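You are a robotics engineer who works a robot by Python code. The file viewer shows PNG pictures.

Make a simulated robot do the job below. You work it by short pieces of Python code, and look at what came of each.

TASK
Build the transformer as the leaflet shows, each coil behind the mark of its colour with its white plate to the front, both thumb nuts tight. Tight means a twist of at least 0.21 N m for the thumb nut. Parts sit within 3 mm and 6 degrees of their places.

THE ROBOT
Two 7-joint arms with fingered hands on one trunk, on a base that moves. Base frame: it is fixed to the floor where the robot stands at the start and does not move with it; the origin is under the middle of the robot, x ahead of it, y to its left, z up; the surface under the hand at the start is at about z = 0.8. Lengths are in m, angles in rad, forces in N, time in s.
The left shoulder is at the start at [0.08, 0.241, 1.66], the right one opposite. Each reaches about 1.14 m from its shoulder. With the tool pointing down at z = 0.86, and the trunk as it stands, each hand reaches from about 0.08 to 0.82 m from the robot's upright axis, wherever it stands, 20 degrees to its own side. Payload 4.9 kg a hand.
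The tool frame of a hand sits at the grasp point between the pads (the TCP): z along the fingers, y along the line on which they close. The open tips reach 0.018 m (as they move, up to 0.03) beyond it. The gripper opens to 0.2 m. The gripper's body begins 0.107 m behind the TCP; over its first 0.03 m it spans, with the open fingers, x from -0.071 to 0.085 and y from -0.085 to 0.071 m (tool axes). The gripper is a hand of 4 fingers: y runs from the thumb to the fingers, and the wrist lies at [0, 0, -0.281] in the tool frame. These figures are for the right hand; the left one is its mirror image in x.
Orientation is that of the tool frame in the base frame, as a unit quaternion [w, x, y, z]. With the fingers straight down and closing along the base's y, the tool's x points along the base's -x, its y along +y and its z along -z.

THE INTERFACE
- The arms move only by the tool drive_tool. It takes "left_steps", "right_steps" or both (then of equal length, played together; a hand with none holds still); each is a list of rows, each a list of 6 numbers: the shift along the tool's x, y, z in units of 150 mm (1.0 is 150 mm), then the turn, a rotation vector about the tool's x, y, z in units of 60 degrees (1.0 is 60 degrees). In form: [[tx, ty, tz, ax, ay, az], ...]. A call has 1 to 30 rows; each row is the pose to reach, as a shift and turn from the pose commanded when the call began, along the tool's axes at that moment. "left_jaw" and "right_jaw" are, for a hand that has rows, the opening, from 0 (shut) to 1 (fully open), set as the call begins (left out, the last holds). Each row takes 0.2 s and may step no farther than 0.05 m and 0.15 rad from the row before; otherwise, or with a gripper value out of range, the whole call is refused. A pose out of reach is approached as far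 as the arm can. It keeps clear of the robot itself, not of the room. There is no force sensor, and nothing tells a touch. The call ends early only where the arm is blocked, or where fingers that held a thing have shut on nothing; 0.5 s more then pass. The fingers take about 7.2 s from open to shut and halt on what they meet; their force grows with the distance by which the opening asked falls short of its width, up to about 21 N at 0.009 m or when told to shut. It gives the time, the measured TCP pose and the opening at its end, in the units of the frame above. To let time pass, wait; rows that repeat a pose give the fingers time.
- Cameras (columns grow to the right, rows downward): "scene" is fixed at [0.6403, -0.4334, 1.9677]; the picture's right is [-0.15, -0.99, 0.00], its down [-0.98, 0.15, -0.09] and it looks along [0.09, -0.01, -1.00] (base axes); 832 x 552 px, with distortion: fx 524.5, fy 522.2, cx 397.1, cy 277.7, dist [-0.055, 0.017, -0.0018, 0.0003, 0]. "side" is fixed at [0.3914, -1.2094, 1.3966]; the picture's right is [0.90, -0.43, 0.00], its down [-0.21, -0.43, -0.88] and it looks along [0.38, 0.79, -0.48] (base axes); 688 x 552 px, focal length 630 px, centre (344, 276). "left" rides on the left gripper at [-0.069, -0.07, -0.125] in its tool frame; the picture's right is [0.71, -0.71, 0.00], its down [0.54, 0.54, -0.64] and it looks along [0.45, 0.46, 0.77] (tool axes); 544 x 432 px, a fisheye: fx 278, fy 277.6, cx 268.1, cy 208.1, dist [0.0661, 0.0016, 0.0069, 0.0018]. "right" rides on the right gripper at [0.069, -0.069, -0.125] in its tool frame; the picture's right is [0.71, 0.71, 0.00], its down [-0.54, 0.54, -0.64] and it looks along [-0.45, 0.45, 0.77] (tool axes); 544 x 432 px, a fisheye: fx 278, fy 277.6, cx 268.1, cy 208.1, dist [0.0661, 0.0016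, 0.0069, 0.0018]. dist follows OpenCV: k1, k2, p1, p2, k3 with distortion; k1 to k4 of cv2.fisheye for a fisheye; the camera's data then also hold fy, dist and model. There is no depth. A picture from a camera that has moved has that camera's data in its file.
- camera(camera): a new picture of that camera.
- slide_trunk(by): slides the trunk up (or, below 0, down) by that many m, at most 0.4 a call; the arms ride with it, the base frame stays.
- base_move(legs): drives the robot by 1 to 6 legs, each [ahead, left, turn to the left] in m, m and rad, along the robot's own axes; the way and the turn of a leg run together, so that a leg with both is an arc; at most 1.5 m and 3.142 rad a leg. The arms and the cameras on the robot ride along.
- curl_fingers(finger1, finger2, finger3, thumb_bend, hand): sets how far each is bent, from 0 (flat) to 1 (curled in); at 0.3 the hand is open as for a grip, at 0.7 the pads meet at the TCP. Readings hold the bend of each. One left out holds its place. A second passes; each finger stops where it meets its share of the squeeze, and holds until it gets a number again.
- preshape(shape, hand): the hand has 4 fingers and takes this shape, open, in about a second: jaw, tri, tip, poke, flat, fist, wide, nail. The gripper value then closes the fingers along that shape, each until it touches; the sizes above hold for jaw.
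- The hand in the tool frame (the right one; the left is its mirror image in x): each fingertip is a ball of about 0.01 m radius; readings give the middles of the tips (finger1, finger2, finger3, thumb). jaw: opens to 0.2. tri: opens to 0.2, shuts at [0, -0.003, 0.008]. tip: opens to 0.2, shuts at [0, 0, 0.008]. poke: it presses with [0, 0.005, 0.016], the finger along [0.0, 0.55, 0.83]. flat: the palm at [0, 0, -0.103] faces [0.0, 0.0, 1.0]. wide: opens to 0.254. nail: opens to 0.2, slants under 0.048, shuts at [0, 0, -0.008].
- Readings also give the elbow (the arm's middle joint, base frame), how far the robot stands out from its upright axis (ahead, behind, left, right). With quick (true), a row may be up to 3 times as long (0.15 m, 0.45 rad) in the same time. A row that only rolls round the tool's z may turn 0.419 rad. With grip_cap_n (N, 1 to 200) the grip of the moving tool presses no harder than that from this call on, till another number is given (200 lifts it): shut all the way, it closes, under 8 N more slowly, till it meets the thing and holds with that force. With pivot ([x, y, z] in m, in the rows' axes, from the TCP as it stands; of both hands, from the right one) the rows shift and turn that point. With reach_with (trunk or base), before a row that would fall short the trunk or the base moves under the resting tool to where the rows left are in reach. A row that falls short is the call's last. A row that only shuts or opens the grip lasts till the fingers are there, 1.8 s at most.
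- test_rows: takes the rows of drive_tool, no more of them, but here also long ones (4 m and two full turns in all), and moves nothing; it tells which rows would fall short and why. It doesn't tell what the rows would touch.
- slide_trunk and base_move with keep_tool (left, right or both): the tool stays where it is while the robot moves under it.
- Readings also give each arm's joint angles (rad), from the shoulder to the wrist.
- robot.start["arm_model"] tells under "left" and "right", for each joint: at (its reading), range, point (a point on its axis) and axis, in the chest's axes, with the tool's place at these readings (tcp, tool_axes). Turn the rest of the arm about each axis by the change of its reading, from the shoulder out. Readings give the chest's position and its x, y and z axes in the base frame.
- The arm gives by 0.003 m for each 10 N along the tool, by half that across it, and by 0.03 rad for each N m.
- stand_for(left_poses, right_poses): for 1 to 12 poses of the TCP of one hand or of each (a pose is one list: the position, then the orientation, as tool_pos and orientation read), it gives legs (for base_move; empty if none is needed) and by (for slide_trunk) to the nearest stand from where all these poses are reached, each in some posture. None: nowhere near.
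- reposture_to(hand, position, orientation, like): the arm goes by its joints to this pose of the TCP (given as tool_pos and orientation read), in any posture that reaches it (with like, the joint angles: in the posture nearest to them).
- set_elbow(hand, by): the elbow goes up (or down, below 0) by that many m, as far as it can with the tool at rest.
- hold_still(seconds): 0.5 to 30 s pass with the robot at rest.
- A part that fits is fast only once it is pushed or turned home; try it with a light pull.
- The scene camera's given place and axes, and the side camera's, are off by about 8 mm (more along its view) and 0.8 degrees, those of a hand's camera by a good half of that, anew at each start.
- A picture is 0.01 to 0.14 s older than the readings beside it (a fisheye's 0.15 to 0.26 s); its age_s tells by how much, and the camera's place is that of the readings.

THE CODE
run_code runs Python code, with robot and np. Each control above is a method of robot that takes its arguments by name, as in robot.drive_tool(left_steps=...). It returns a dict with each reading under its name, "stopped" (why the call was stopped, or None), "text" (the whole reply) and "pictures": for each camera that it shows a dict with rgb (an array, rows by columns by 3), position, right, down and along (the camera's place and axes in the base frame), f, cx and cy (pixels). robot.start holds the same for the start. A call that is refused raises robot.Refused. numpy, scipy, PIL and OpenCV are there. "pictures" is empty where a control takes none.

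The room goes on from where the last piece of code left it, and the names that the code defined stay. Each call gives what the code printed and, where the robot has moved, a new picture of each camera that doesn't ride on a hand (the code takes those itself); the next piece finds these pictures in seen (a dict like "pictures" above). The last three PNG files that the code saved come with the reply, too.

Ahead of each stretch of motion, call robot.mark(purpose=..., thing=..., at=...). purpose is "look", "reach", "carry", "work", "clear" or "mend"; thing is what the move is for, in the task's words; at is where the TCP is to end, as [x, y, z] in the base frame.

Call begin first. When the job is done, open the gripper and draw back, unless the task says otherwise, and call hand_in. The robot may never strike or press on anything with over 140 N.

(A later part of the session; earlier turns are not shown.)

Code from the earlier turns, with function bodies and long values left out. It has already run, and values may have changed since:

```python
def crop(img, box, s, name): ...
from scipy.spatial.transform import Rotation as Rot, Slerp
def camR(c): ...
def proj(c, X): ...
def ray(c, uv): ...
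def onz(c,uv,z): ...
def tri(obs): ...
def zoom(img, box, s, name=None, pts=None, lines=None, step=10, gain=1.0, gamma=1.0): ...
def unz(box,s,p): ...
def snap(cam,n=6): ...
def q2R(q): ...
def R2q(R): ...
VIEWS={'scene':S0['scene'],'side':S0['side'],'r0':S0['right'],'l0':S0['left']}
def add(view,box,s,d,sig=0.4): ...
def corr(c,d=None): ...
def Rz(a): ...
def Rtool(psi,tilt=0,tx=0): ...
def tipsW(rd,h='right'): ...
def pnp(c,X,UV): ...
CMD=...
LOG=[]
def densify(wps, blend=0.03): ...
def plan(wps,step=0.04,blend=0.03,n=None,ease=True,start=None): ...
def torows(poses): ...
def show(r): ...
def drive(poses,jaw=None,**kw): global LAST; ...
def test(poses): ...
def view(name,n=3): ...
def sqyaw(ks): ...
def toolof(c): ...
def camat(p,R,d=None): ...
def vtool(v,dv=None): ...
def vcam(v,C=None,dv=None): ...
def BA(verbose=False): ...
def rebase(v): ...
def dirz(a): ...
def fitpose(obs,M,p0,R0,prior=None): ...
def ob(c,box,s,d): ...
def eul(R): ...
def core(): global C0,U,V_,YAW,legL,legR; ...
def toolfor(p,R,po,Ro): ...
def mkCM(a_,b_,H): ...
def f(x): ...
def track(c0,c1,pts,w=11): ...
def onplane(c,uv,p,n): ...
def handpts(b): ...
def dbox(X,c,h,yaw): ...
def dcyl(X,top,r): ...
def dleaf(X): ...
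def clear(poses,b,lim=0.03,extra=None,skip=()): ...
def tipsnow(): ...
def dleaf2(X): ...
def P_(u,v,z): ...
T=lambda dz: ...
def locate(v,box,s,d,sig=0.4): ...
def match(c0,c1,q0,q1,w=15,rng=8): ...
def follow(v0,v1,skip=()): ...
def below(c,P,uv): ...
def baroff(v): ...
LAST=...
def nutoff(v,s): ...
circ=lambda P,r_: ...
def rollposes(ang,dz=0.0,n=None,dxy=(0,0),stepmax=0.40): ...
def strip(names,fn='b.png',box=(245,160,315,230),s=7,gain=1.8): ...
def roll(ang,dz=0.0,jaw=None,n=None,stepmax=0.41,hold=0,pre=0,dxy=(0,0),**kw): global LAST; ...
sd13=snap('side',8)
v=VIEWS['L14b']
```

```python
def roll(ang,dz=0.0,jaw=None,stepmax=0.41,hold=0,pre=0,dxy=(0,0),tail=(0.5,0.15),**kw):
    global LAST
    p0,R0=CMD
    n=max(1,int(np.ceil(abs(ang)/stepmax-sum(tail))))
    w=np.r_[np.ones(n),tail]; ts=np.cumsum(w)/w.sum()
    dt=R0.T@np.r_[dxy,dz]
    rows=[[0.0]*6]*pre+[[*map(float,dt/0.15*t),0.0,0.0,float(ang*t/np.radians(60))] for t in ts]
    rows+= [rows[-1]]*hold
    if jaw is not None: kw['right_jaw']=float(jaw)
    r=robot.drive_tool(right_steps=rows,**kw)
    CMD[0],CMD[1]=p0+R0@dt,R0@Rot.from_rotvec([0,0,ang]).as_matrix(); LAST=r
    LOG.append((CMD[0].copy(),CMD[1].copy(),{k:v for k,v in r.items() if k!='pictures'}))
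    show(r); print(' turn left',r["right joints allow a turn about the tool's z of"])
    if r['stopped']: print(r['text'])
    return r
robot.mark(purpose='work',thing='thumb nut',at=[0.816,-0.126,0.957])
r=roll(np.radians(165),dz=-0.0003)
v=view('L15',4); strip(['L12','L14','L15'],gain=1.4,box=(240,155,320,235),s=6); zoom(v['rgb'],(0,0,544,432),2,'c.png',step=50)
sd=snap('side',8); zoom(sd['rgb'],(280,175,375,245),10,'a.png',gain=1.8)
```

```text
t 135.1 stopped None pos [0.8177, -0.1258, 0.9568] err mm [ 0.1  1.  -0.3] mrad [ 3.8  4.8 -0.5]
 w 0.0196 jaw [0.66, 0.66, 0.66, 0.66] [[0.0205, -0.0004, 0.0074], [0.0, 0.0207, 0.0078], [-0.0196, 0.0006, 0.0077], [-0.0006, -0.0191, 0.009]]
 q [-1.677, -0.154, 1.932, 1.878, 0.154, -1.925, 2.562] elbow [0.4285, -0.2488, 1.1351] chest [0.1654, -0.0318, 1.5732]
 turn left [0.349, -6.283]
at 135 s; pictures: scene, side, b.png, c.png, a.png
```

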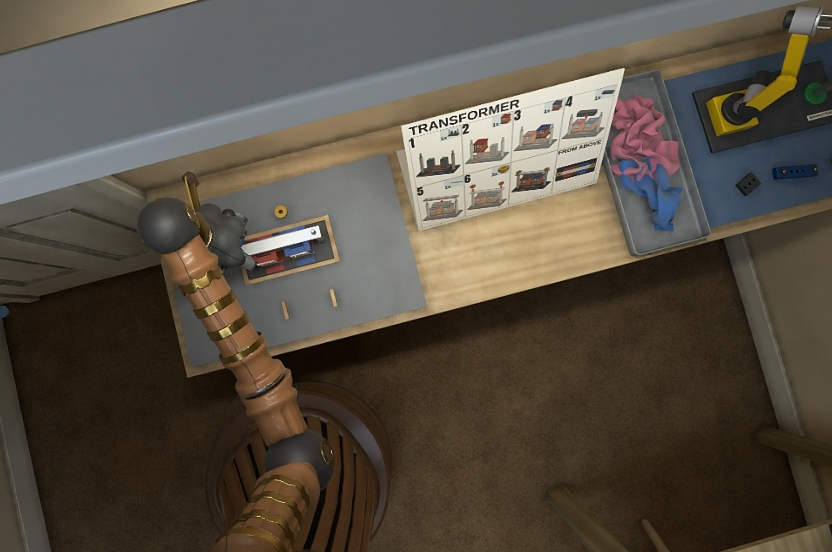

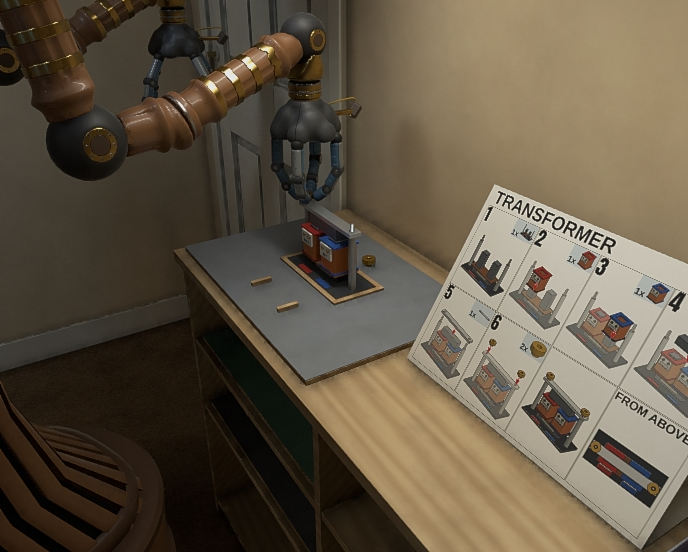

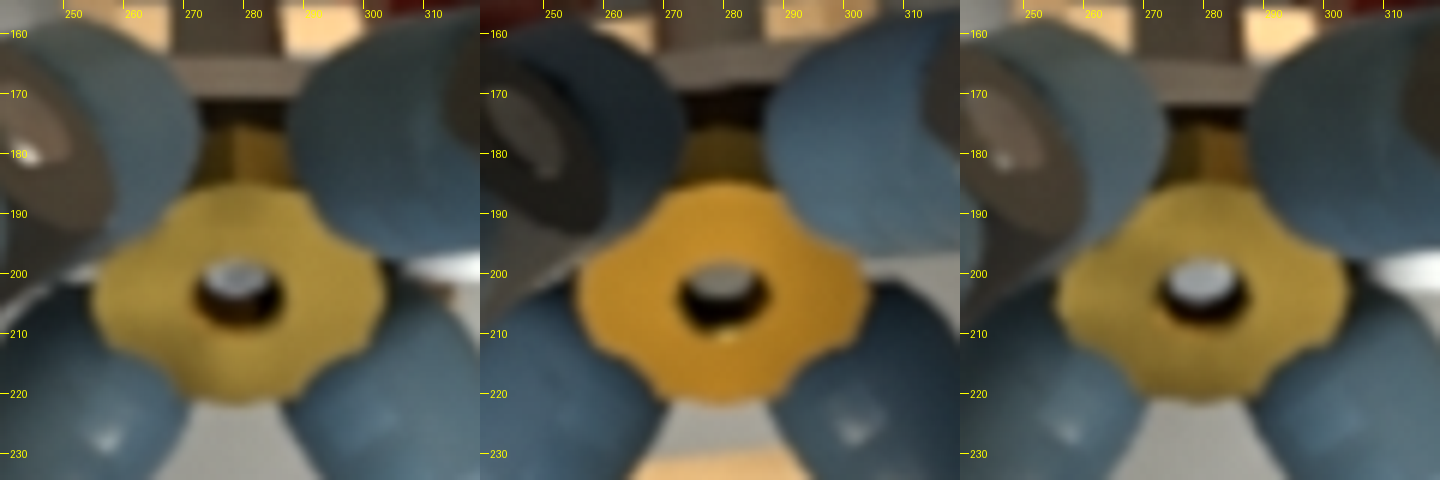

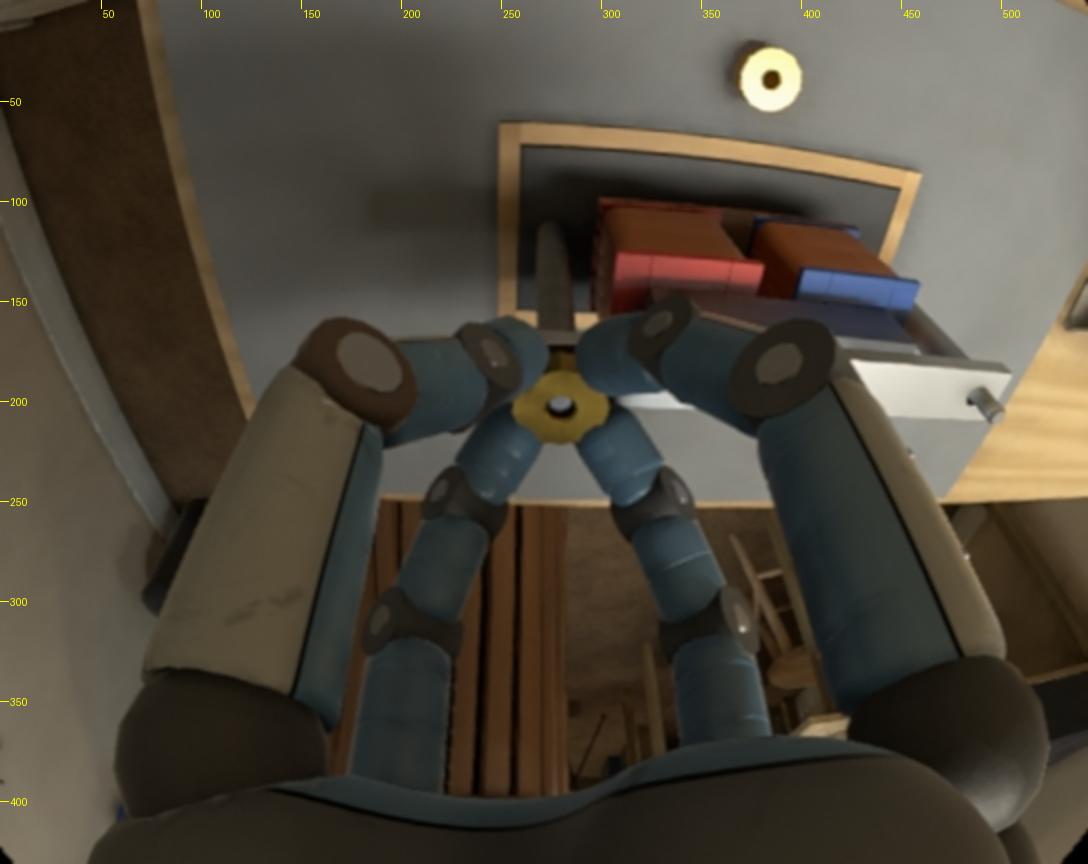

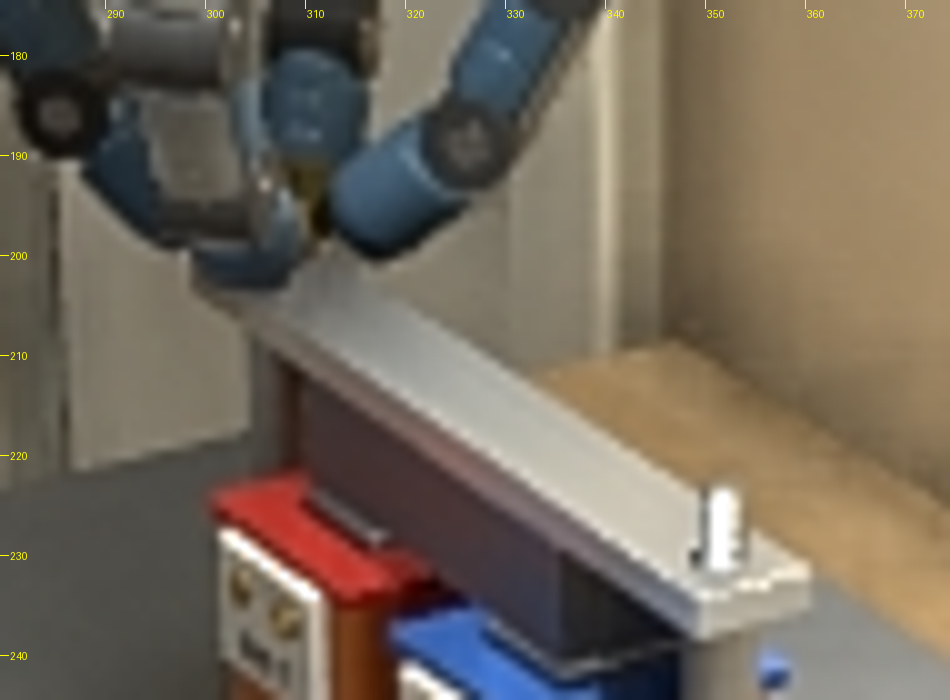

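```python
robot.mark(purpose='work',thing='thumb nut',at=[0.816,-0.126,0.957])
r=roll(np.radians(-300),dz=0.0,jaw=0.18,pre=1)
v=view('L16',4); sd16=snap('side',8); zoom(sd16['rgb'],(280,175,335,225),14,'a.png',gain=1.8)
r=roll(np.radians(135),dz=-0.0003,jaw=0.0,pre=1)
v=view('L17',4); strip(['L15','L16','L17'],gain=1.4,box=(240,155,320,235),s=6); zoom(v['rgb'],(0,0,544,432),2,'c.png',step=50)
```

```text
t 139.5 stopped None pos [0.816, -0.1263, 0.9587] err mm [-1.6  0.5  1.6] mrad [3.8 4.9 4.1]
 w 0.0366 jaw [0.63, 0.63, 0.63, 0.63] [[0.0276, 0.0002, 0.0082], [0.0003, 0.0277, 0.0084], [-0.0276, -0.0002, 0.0079], [0.0, -0.028, 0.0077]]
 q [-1.742, -1.108, 1.127, 1.881, 0.976, -1.34, -1.815] elbow [0.6286, -0.4813, 1.3597] chest [0.1655, -0.0328, 1.5741]
 turn left [5.585, -1.222]
t 142.6 stopped None pos [0.8162, -0.1262, 0.9574] err mm [-1.4  0.6  0.6] mrad [7.4 7.5 3.1]
 w 0.0212 jaw [0.66, 0.66, 0.66, 0.66] [[0.0193, -0.0002, 0.0087], [0.0001, 0.0209, 0.0087], [-0.0201, -0.0012, 0.0081], [-0.0002, -0.0201, 0.0075]]
 q [-1.534, -0.56, 1.457, 1.876, 0.571, -1.768, 0.106] elbow [0.4935, -0.3885, 1.1948] chest [0.165, -0.0331, 1.5735]
 turn left [3.316, -3.491]
at 143 s; pictures: scene, side, a.png, b.png, c.png
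```

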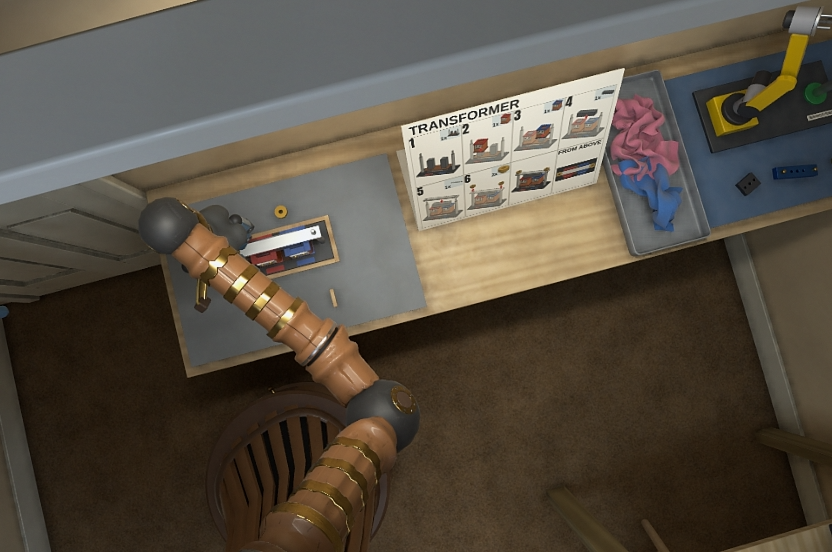

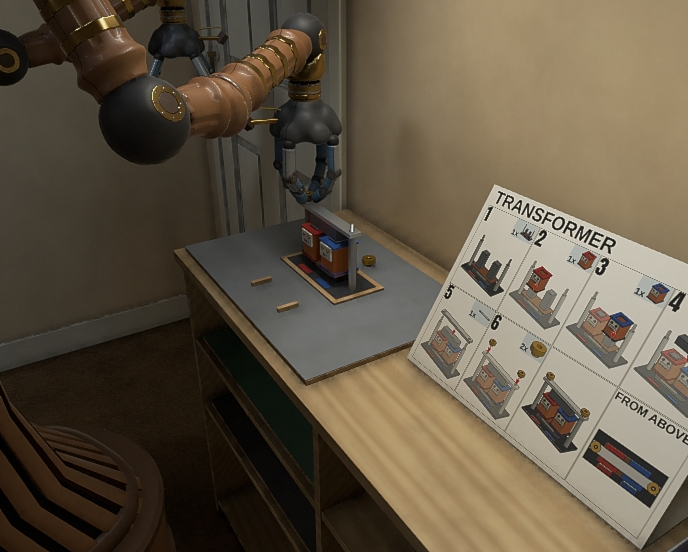

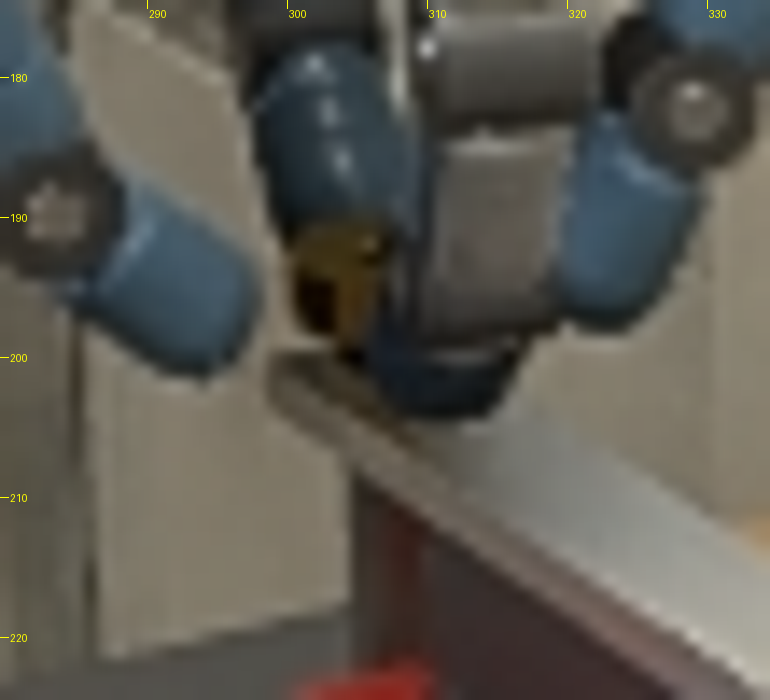

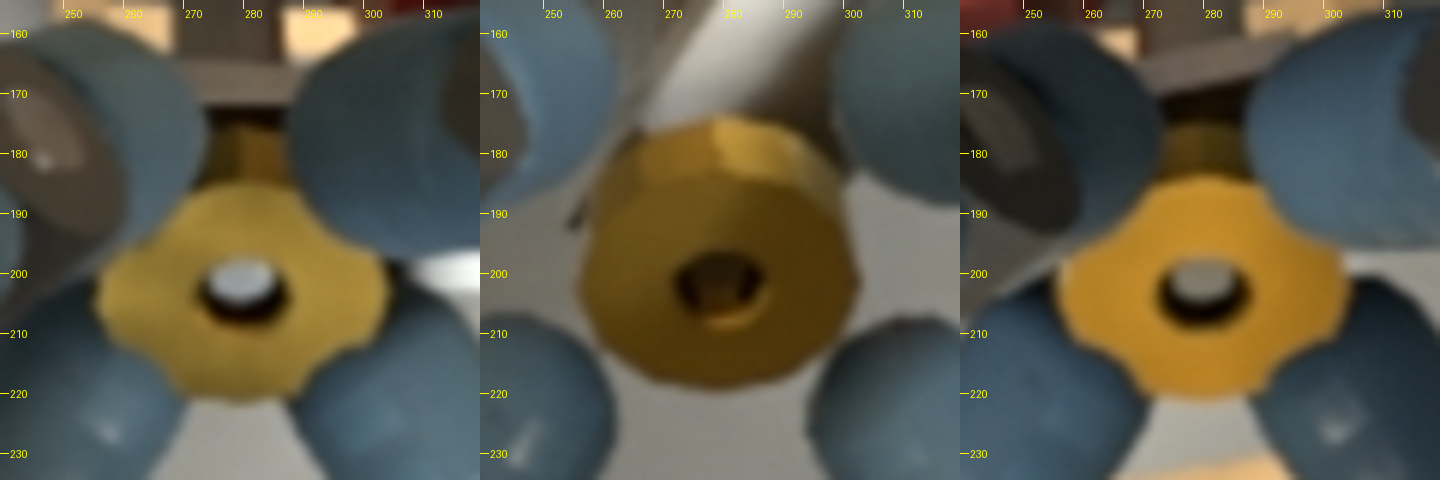

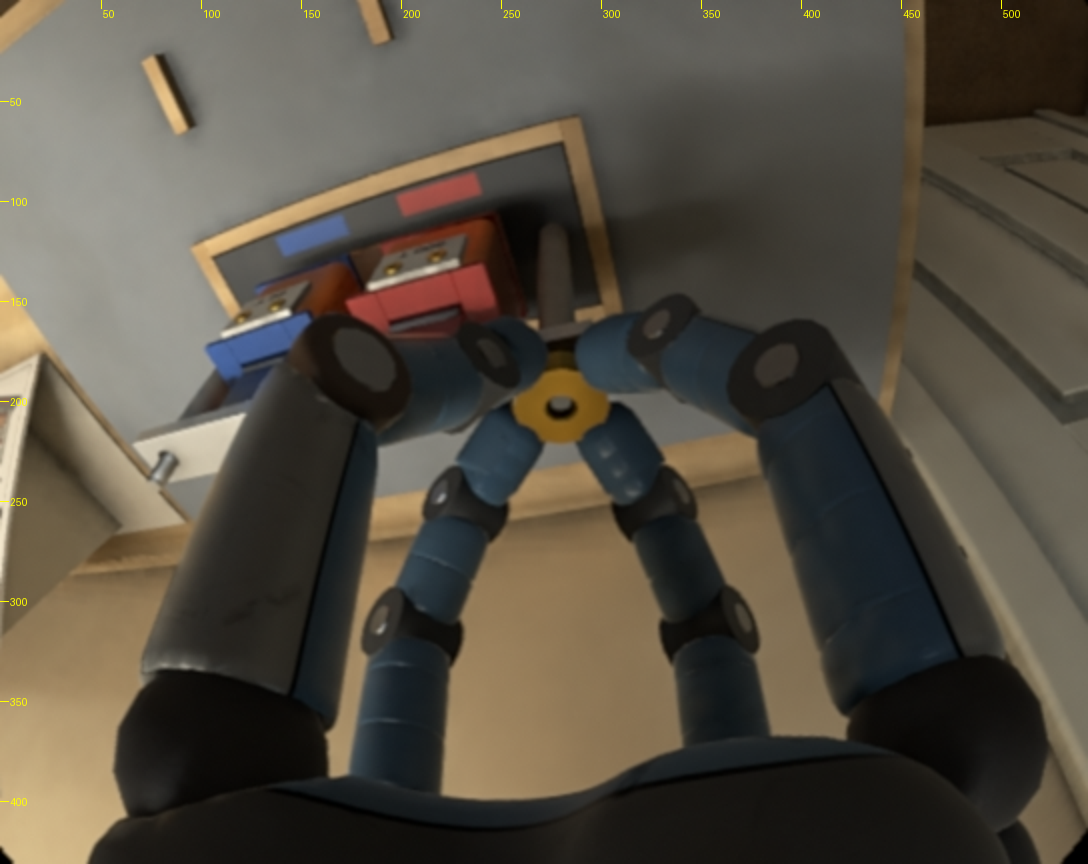

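```python
robot.mark(purpose='work',thing='thumb nut',at=[0.816,-0.126,0.9565])
r=roll(np.radians(80),dz=-0.0002)
v=view('L18',4); strip(['L15','L17','L18'],gain=1.4,box=(240,155,320,235),s=6); zoom(v['rgb'],(0,0,544,432),2,'c.png',step=50)
```

```text
t 144.9 stopped None pos [0.8161, -0.1257, 0.9566] err mm [-1.5  1.1  0. ] mrad [2.2 8.5 4.9]
 w 0.0213 jaw [0.66, 0.66, 0.66, 0.66] [[0.0193, -0.0002, 0.0087], [-0.0001, 0.0203, 0.0078], [-0.0201, -0.0012, 0.0081], [-0.0002, -0.0201, 0.0075]]
 q [-1.576, -0.229, 1.768, 1.876, 0.236, -1.915, 1.161] elbow [0.4391, -0.2769, 1.138] chest [0.1663, -0.0327, 1.5736]
 turn left [1.92, -4.887]
at 145 s; pictures: scene, side, b.png, c.png
```

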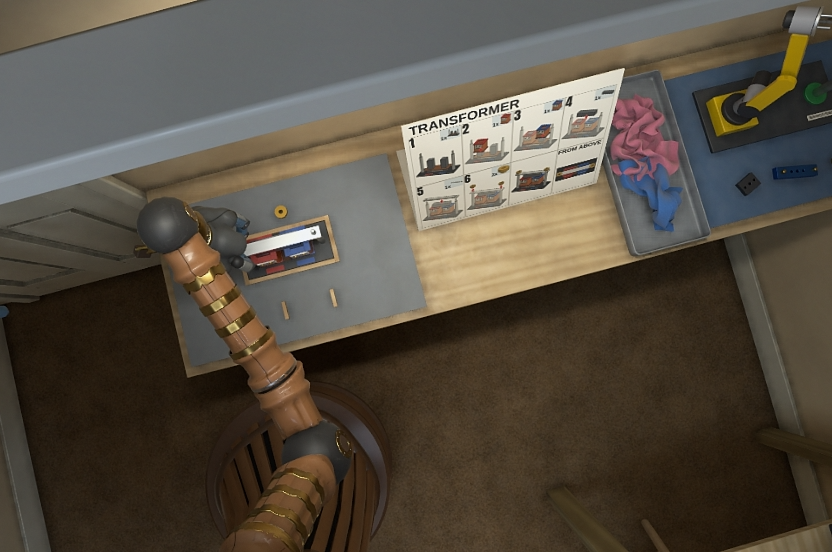

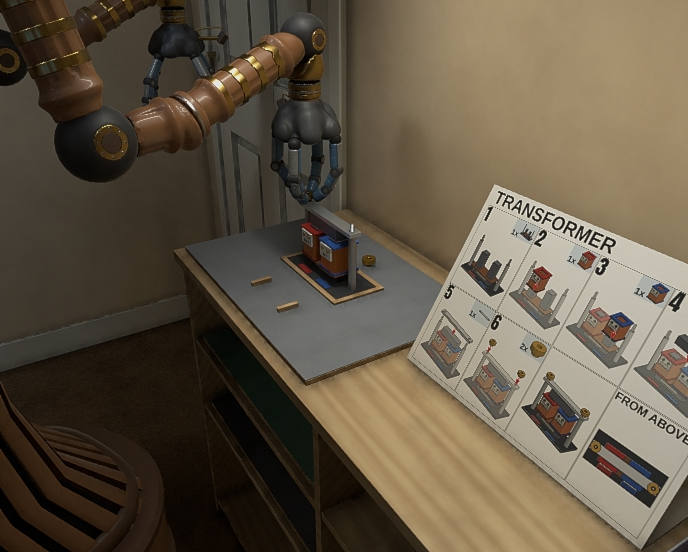

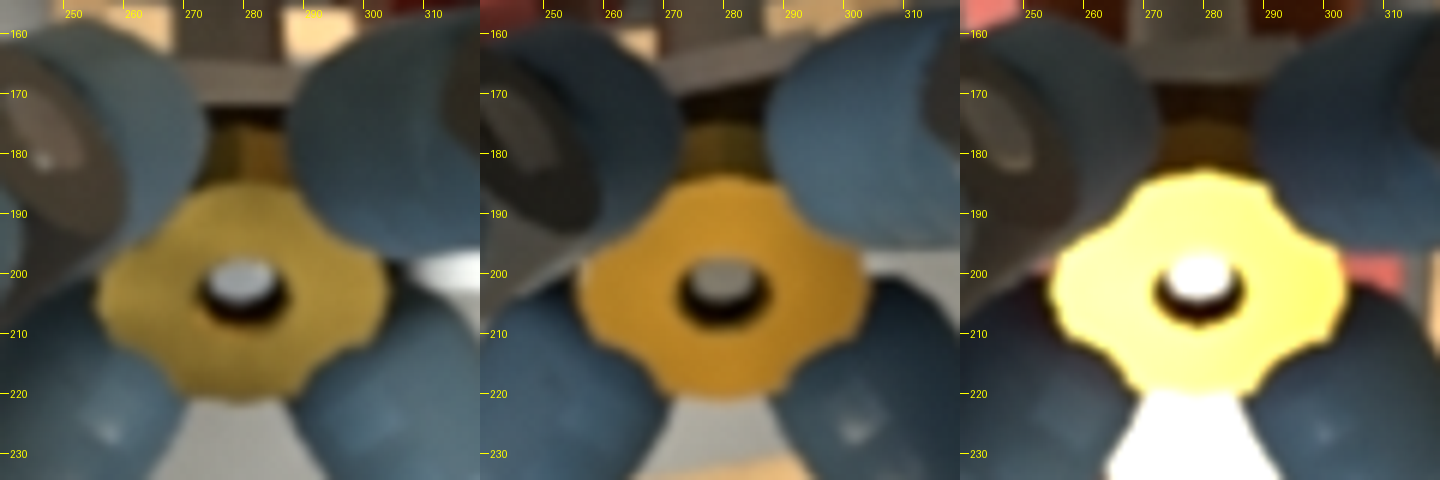

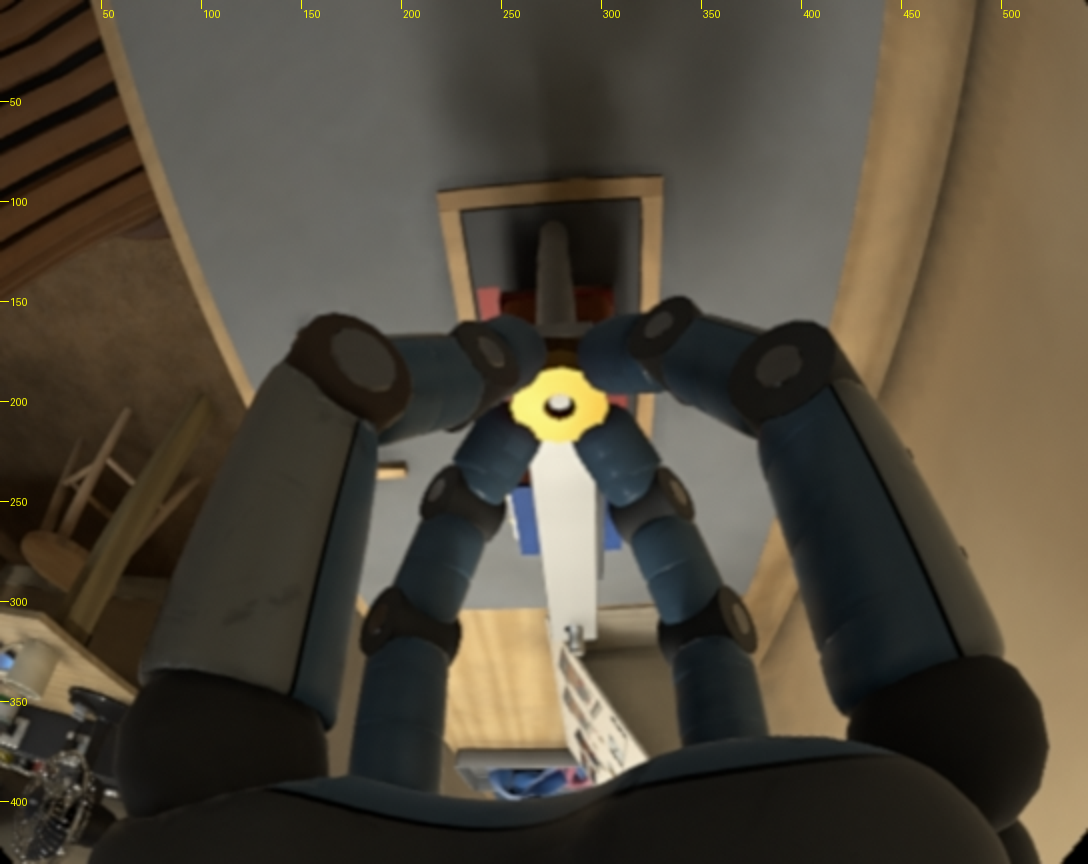

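```python
robot.mark(purpose='work',thing='thumb nut',at=[0.816,-0.126,0.9565])
r=roll(np.radians(85),dz=-0.0002)
v=view('L19',4); strip(['L15','L18','L19'],gain=1.4,box=(240,155,320,235),s=6); zoom(v['rgb'],(0,0,544,432),2,'c.png',step=50)
```

```text
t 146.4 stopped None pos [0.8162, -0.1266, 0.9555] err mm [-1.4  0.2 -0.9] mrad [3.8 4.8 1.4]
 w 0.0214 jaw [0.66, 0.66, 0.66, 0.66] [[0.0193, -0.0002, 0.0087], [-0.0001, 0.0203, 0.0078], [-0.0197, -0.0004, 0.0081], [-0.0002, -0.0201, 0.0075]]
 q [-1.674, -0.145, 1.937, 1.878, 0.147, -1.922, 2.553] elbow [0.4268, -0.2459, 1.1373] chest [0.166, -0.0325, 1.5748]
 turn left [0.349, -6.283]
at 146 s; pictures: scene, side, b.png, c.png
```

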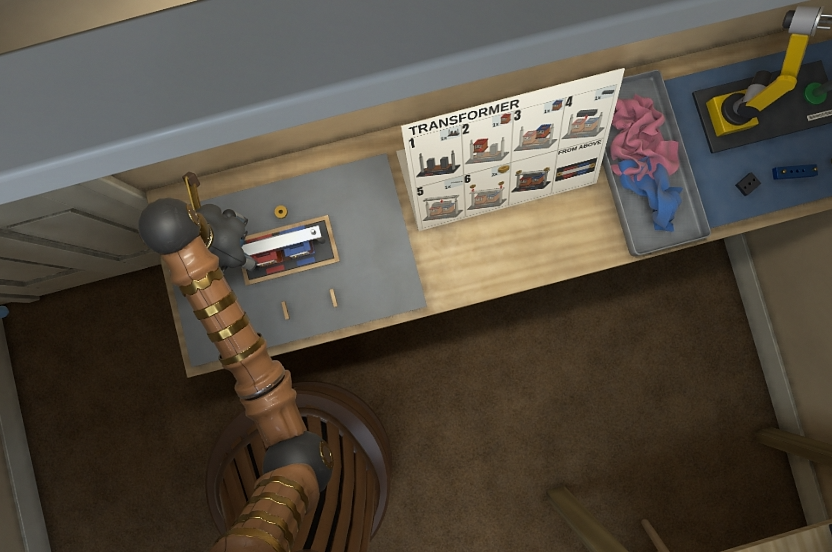

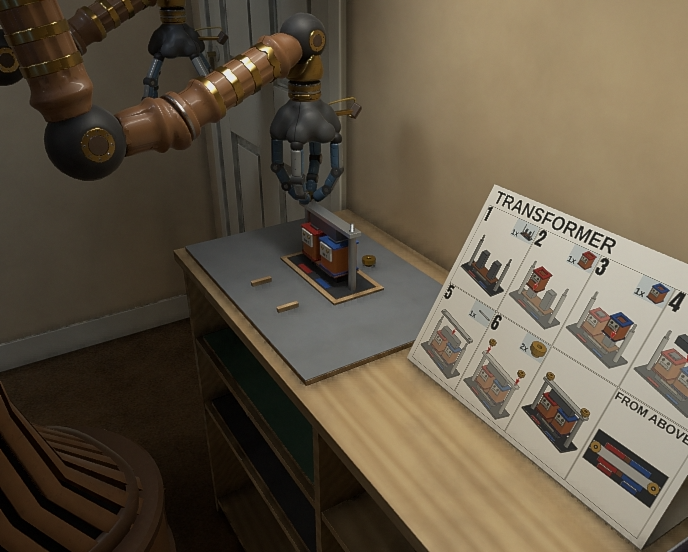

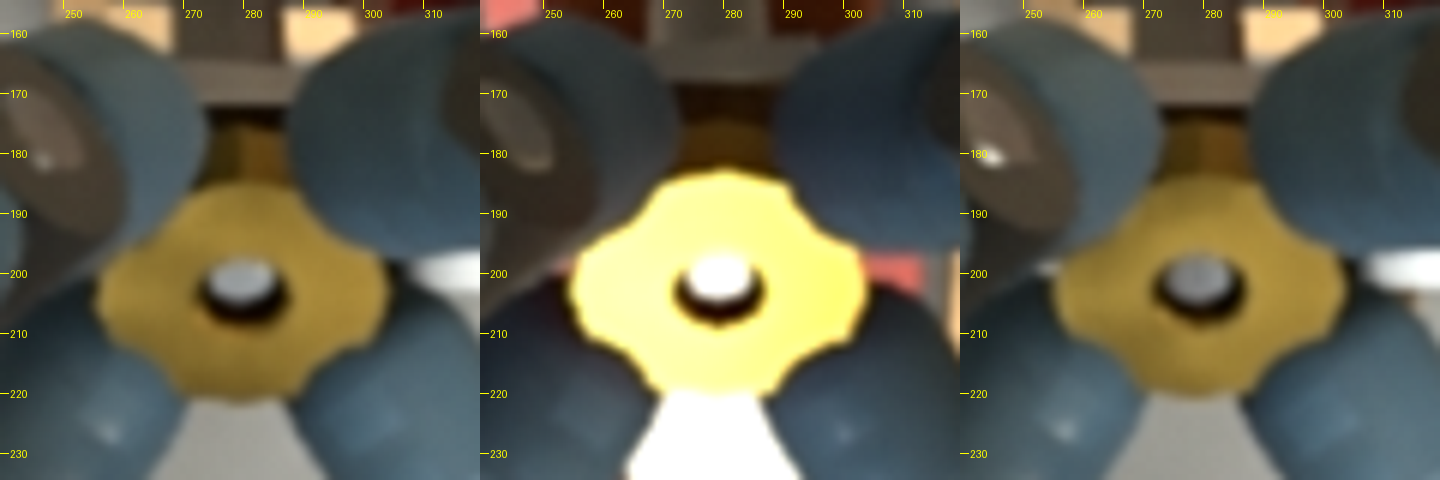

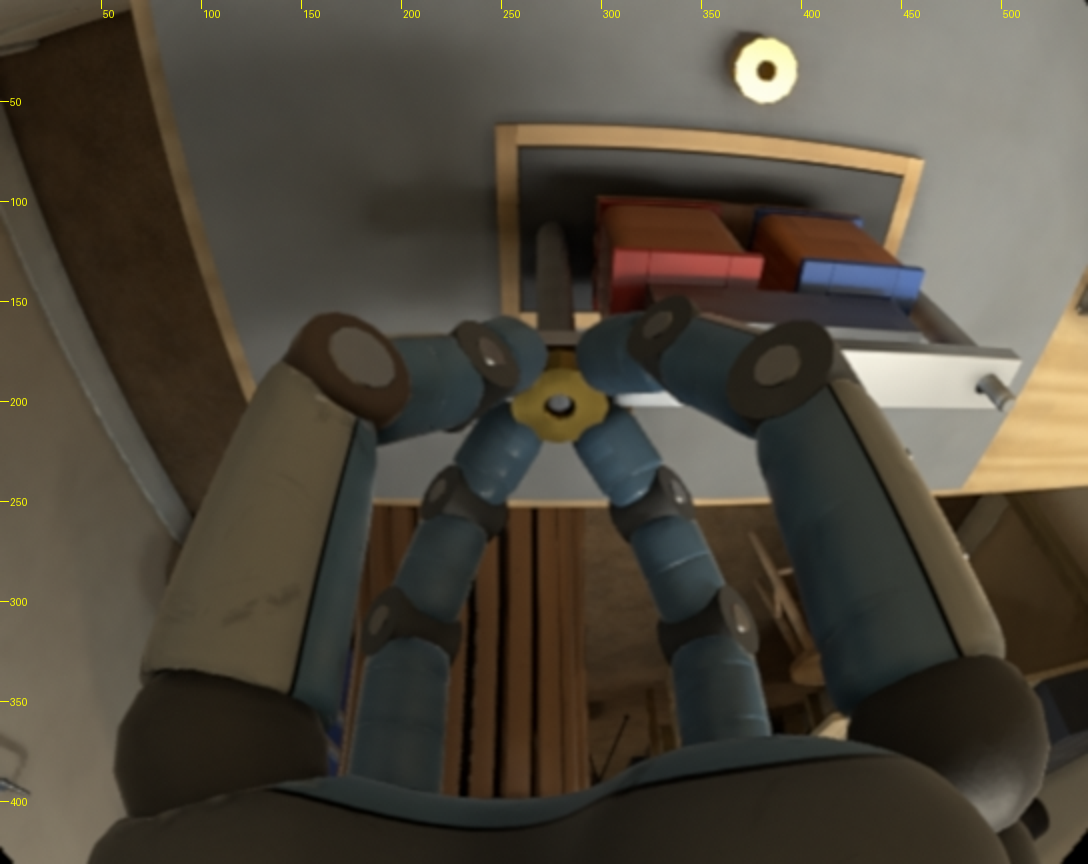

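```python
robot.mark(purpose='work',thing='thumb nut',at=[0.816,-0.126,0.956])
r=roll(np.radians(-300),dz=0.0002,jaw=0.18,pre=1)
v=view('L20',4); sd20=snap('side',8); zoom(sd20['rgb'],(280,175,335,225),14,'a.png',gain=1.8)
r=roll(np.radians(135),dz=-0.0003,jaw=0.0,pre=1)
v=view('L21',4); strip(['L17','L20','L21'],gain=1.4,box=(240,155,320,235),s=6); zoom(v['rgb'],(0,0,544,432),2,'c.png',step=50)
```

```text
t 150.9 stopped None pos [0.8156, -0.1267, 0.9587] err mm [-2.   0.1  2.1] mrad [-0.1  9.4  4.1]
 w 0.0371 jaw [0.63, 0.63, 0.63, 0.63] [[0.0275, -0.0006, 0.0078], [-0.0006, 0.0279, 0.0084], [-0.0287, 0.0, 0.0081], [-0.0003, -0.0286, 0.0077]]
 q [-1.742, -1.108, 1.127, 1.88, 0.977, -1.34, -1.817] elbow [0.6268, -0.4783, 1.3592] chest [0.1668, -0.0331, 1.5753]
 turn left [5.585, -1.222]
t 154.1 stopped None pos [0.8165, -0.1253, 0.9573] err mm [-1.1  1.5  1. ] mrad [ 3.9  9.3 -4.1]
 w 0.0239 jaw [0.67, 0.66, 0.66, 0.65] [[0.019, 0.0001, 0.0067], [0.001, 0.0195, 0.0064], [-0.0209, 0.0015, 0.0067], [0.0005, -0.0201, 0.0068]]
 q [-1.531, -0.555, 1.459, 1.878, 0.567, -1.772, 0.112] elbow [0.4923, -0.3901, 1.1937] chest [0.1658, -0.0329, 1.5745]
 turn left [3.316, -3.491]
at 154 s; pictures: scene, side, a.png, b.png, c.png
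```

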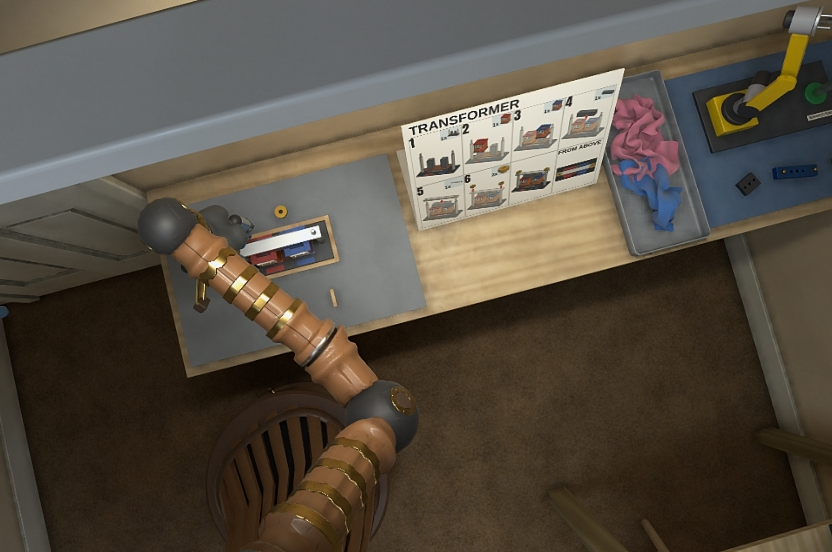

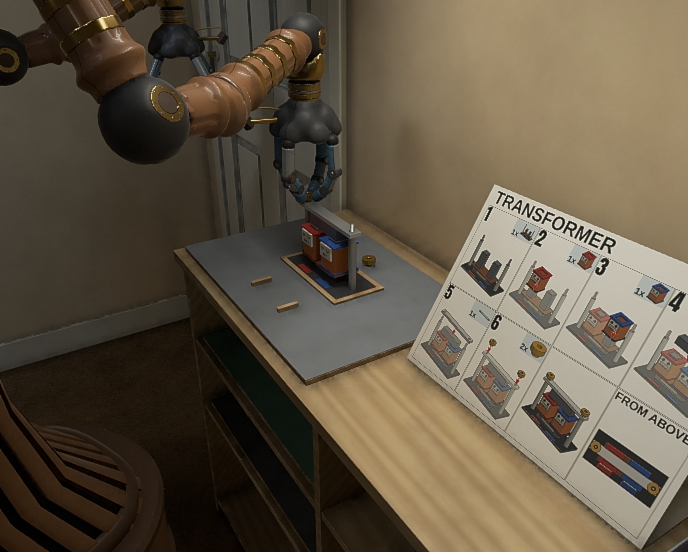

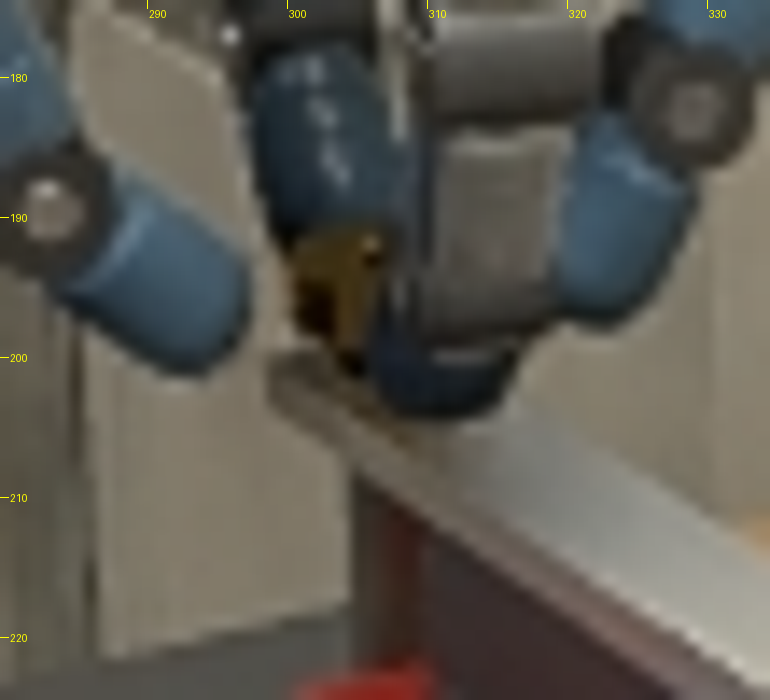

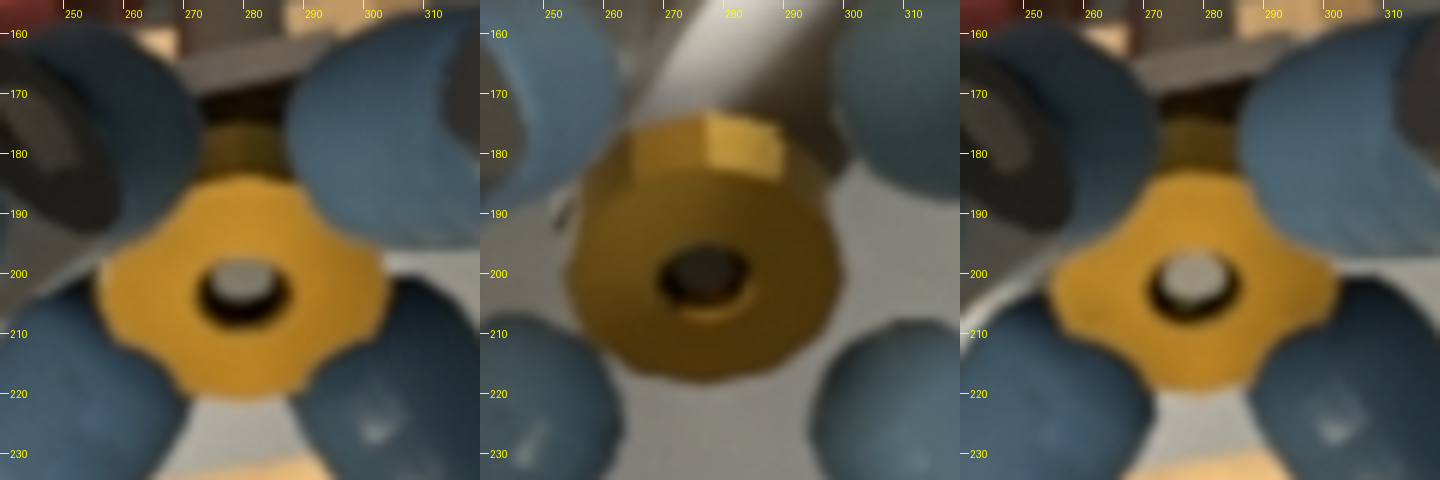

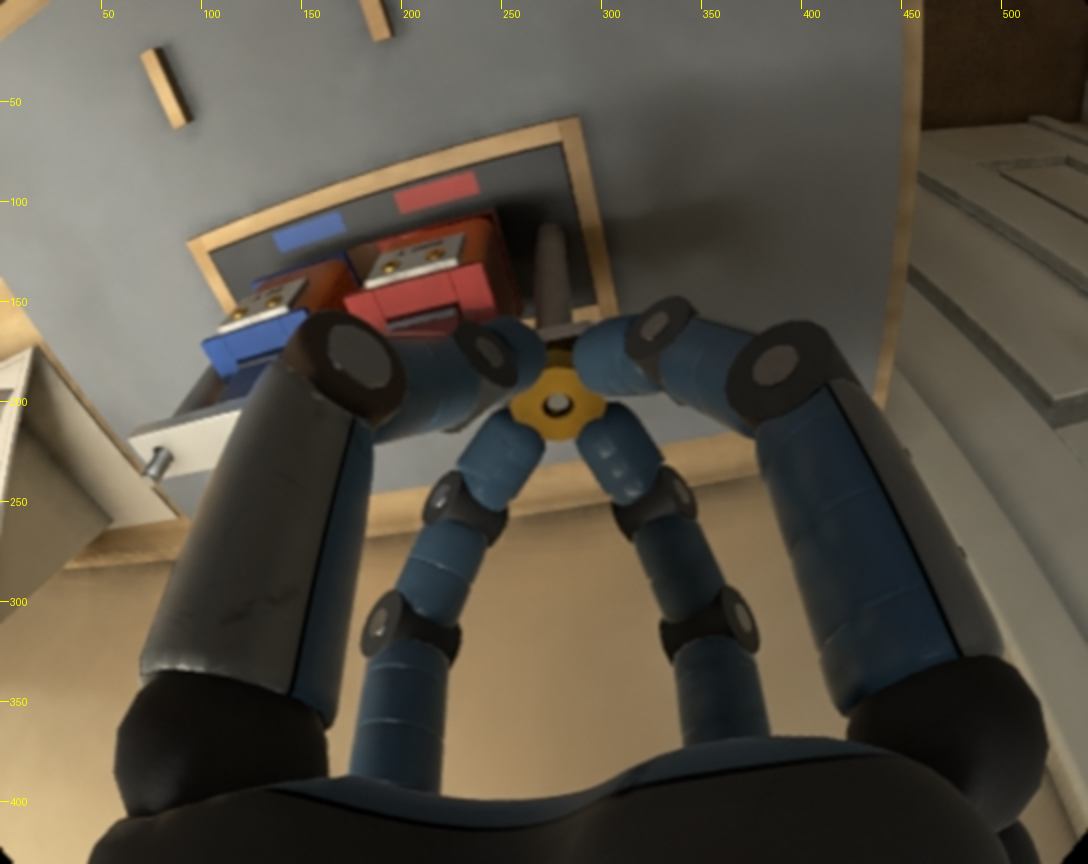

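```python
robot.mark(purpose='work',thing='thumb nut',at=[0.816,-0.126,0.9555])
r=roll(np.radians(75),dz=-0.001)
v=view('L22',4); strip(['L18','L21','L22'],gain=1.1,box=(240,155,320,235),s=6); zoom(v['rgb'],(0,0,544,432),2,'c.png',step=50)
sd=snap('side',8); zoom(sd['rgb'],(280,175,375,245),10,'a.png',gain=1.8)
```

```text
t 155.5 stopped None pos [0.8175, -0.1251, 0.9572] err mm [-0.1  1.7  1.9] mrad [ 5.7  5.7 -7.2]
 w 0.0247 jaw [0.67, 0.66, 0.66, 0.65] [[0.019, 0.0001, 0.0067], [0.001, 0.0195, 0.0064], [-0.0212, -0.0003, 0.0067], [0.0005, -0.0201, 0.0068]]
 q [-1.557, -0.236, 1.747, 1.874, 0.248, -1.902, 1.091] elbow [0.4403, -0.2809, 1.1424] chest [0.1653, -0.0324, 1.5745]
 turn left [1.92, -4.887]
at 155 s; pictures: scene, side, b.png, c.png, a.png
```

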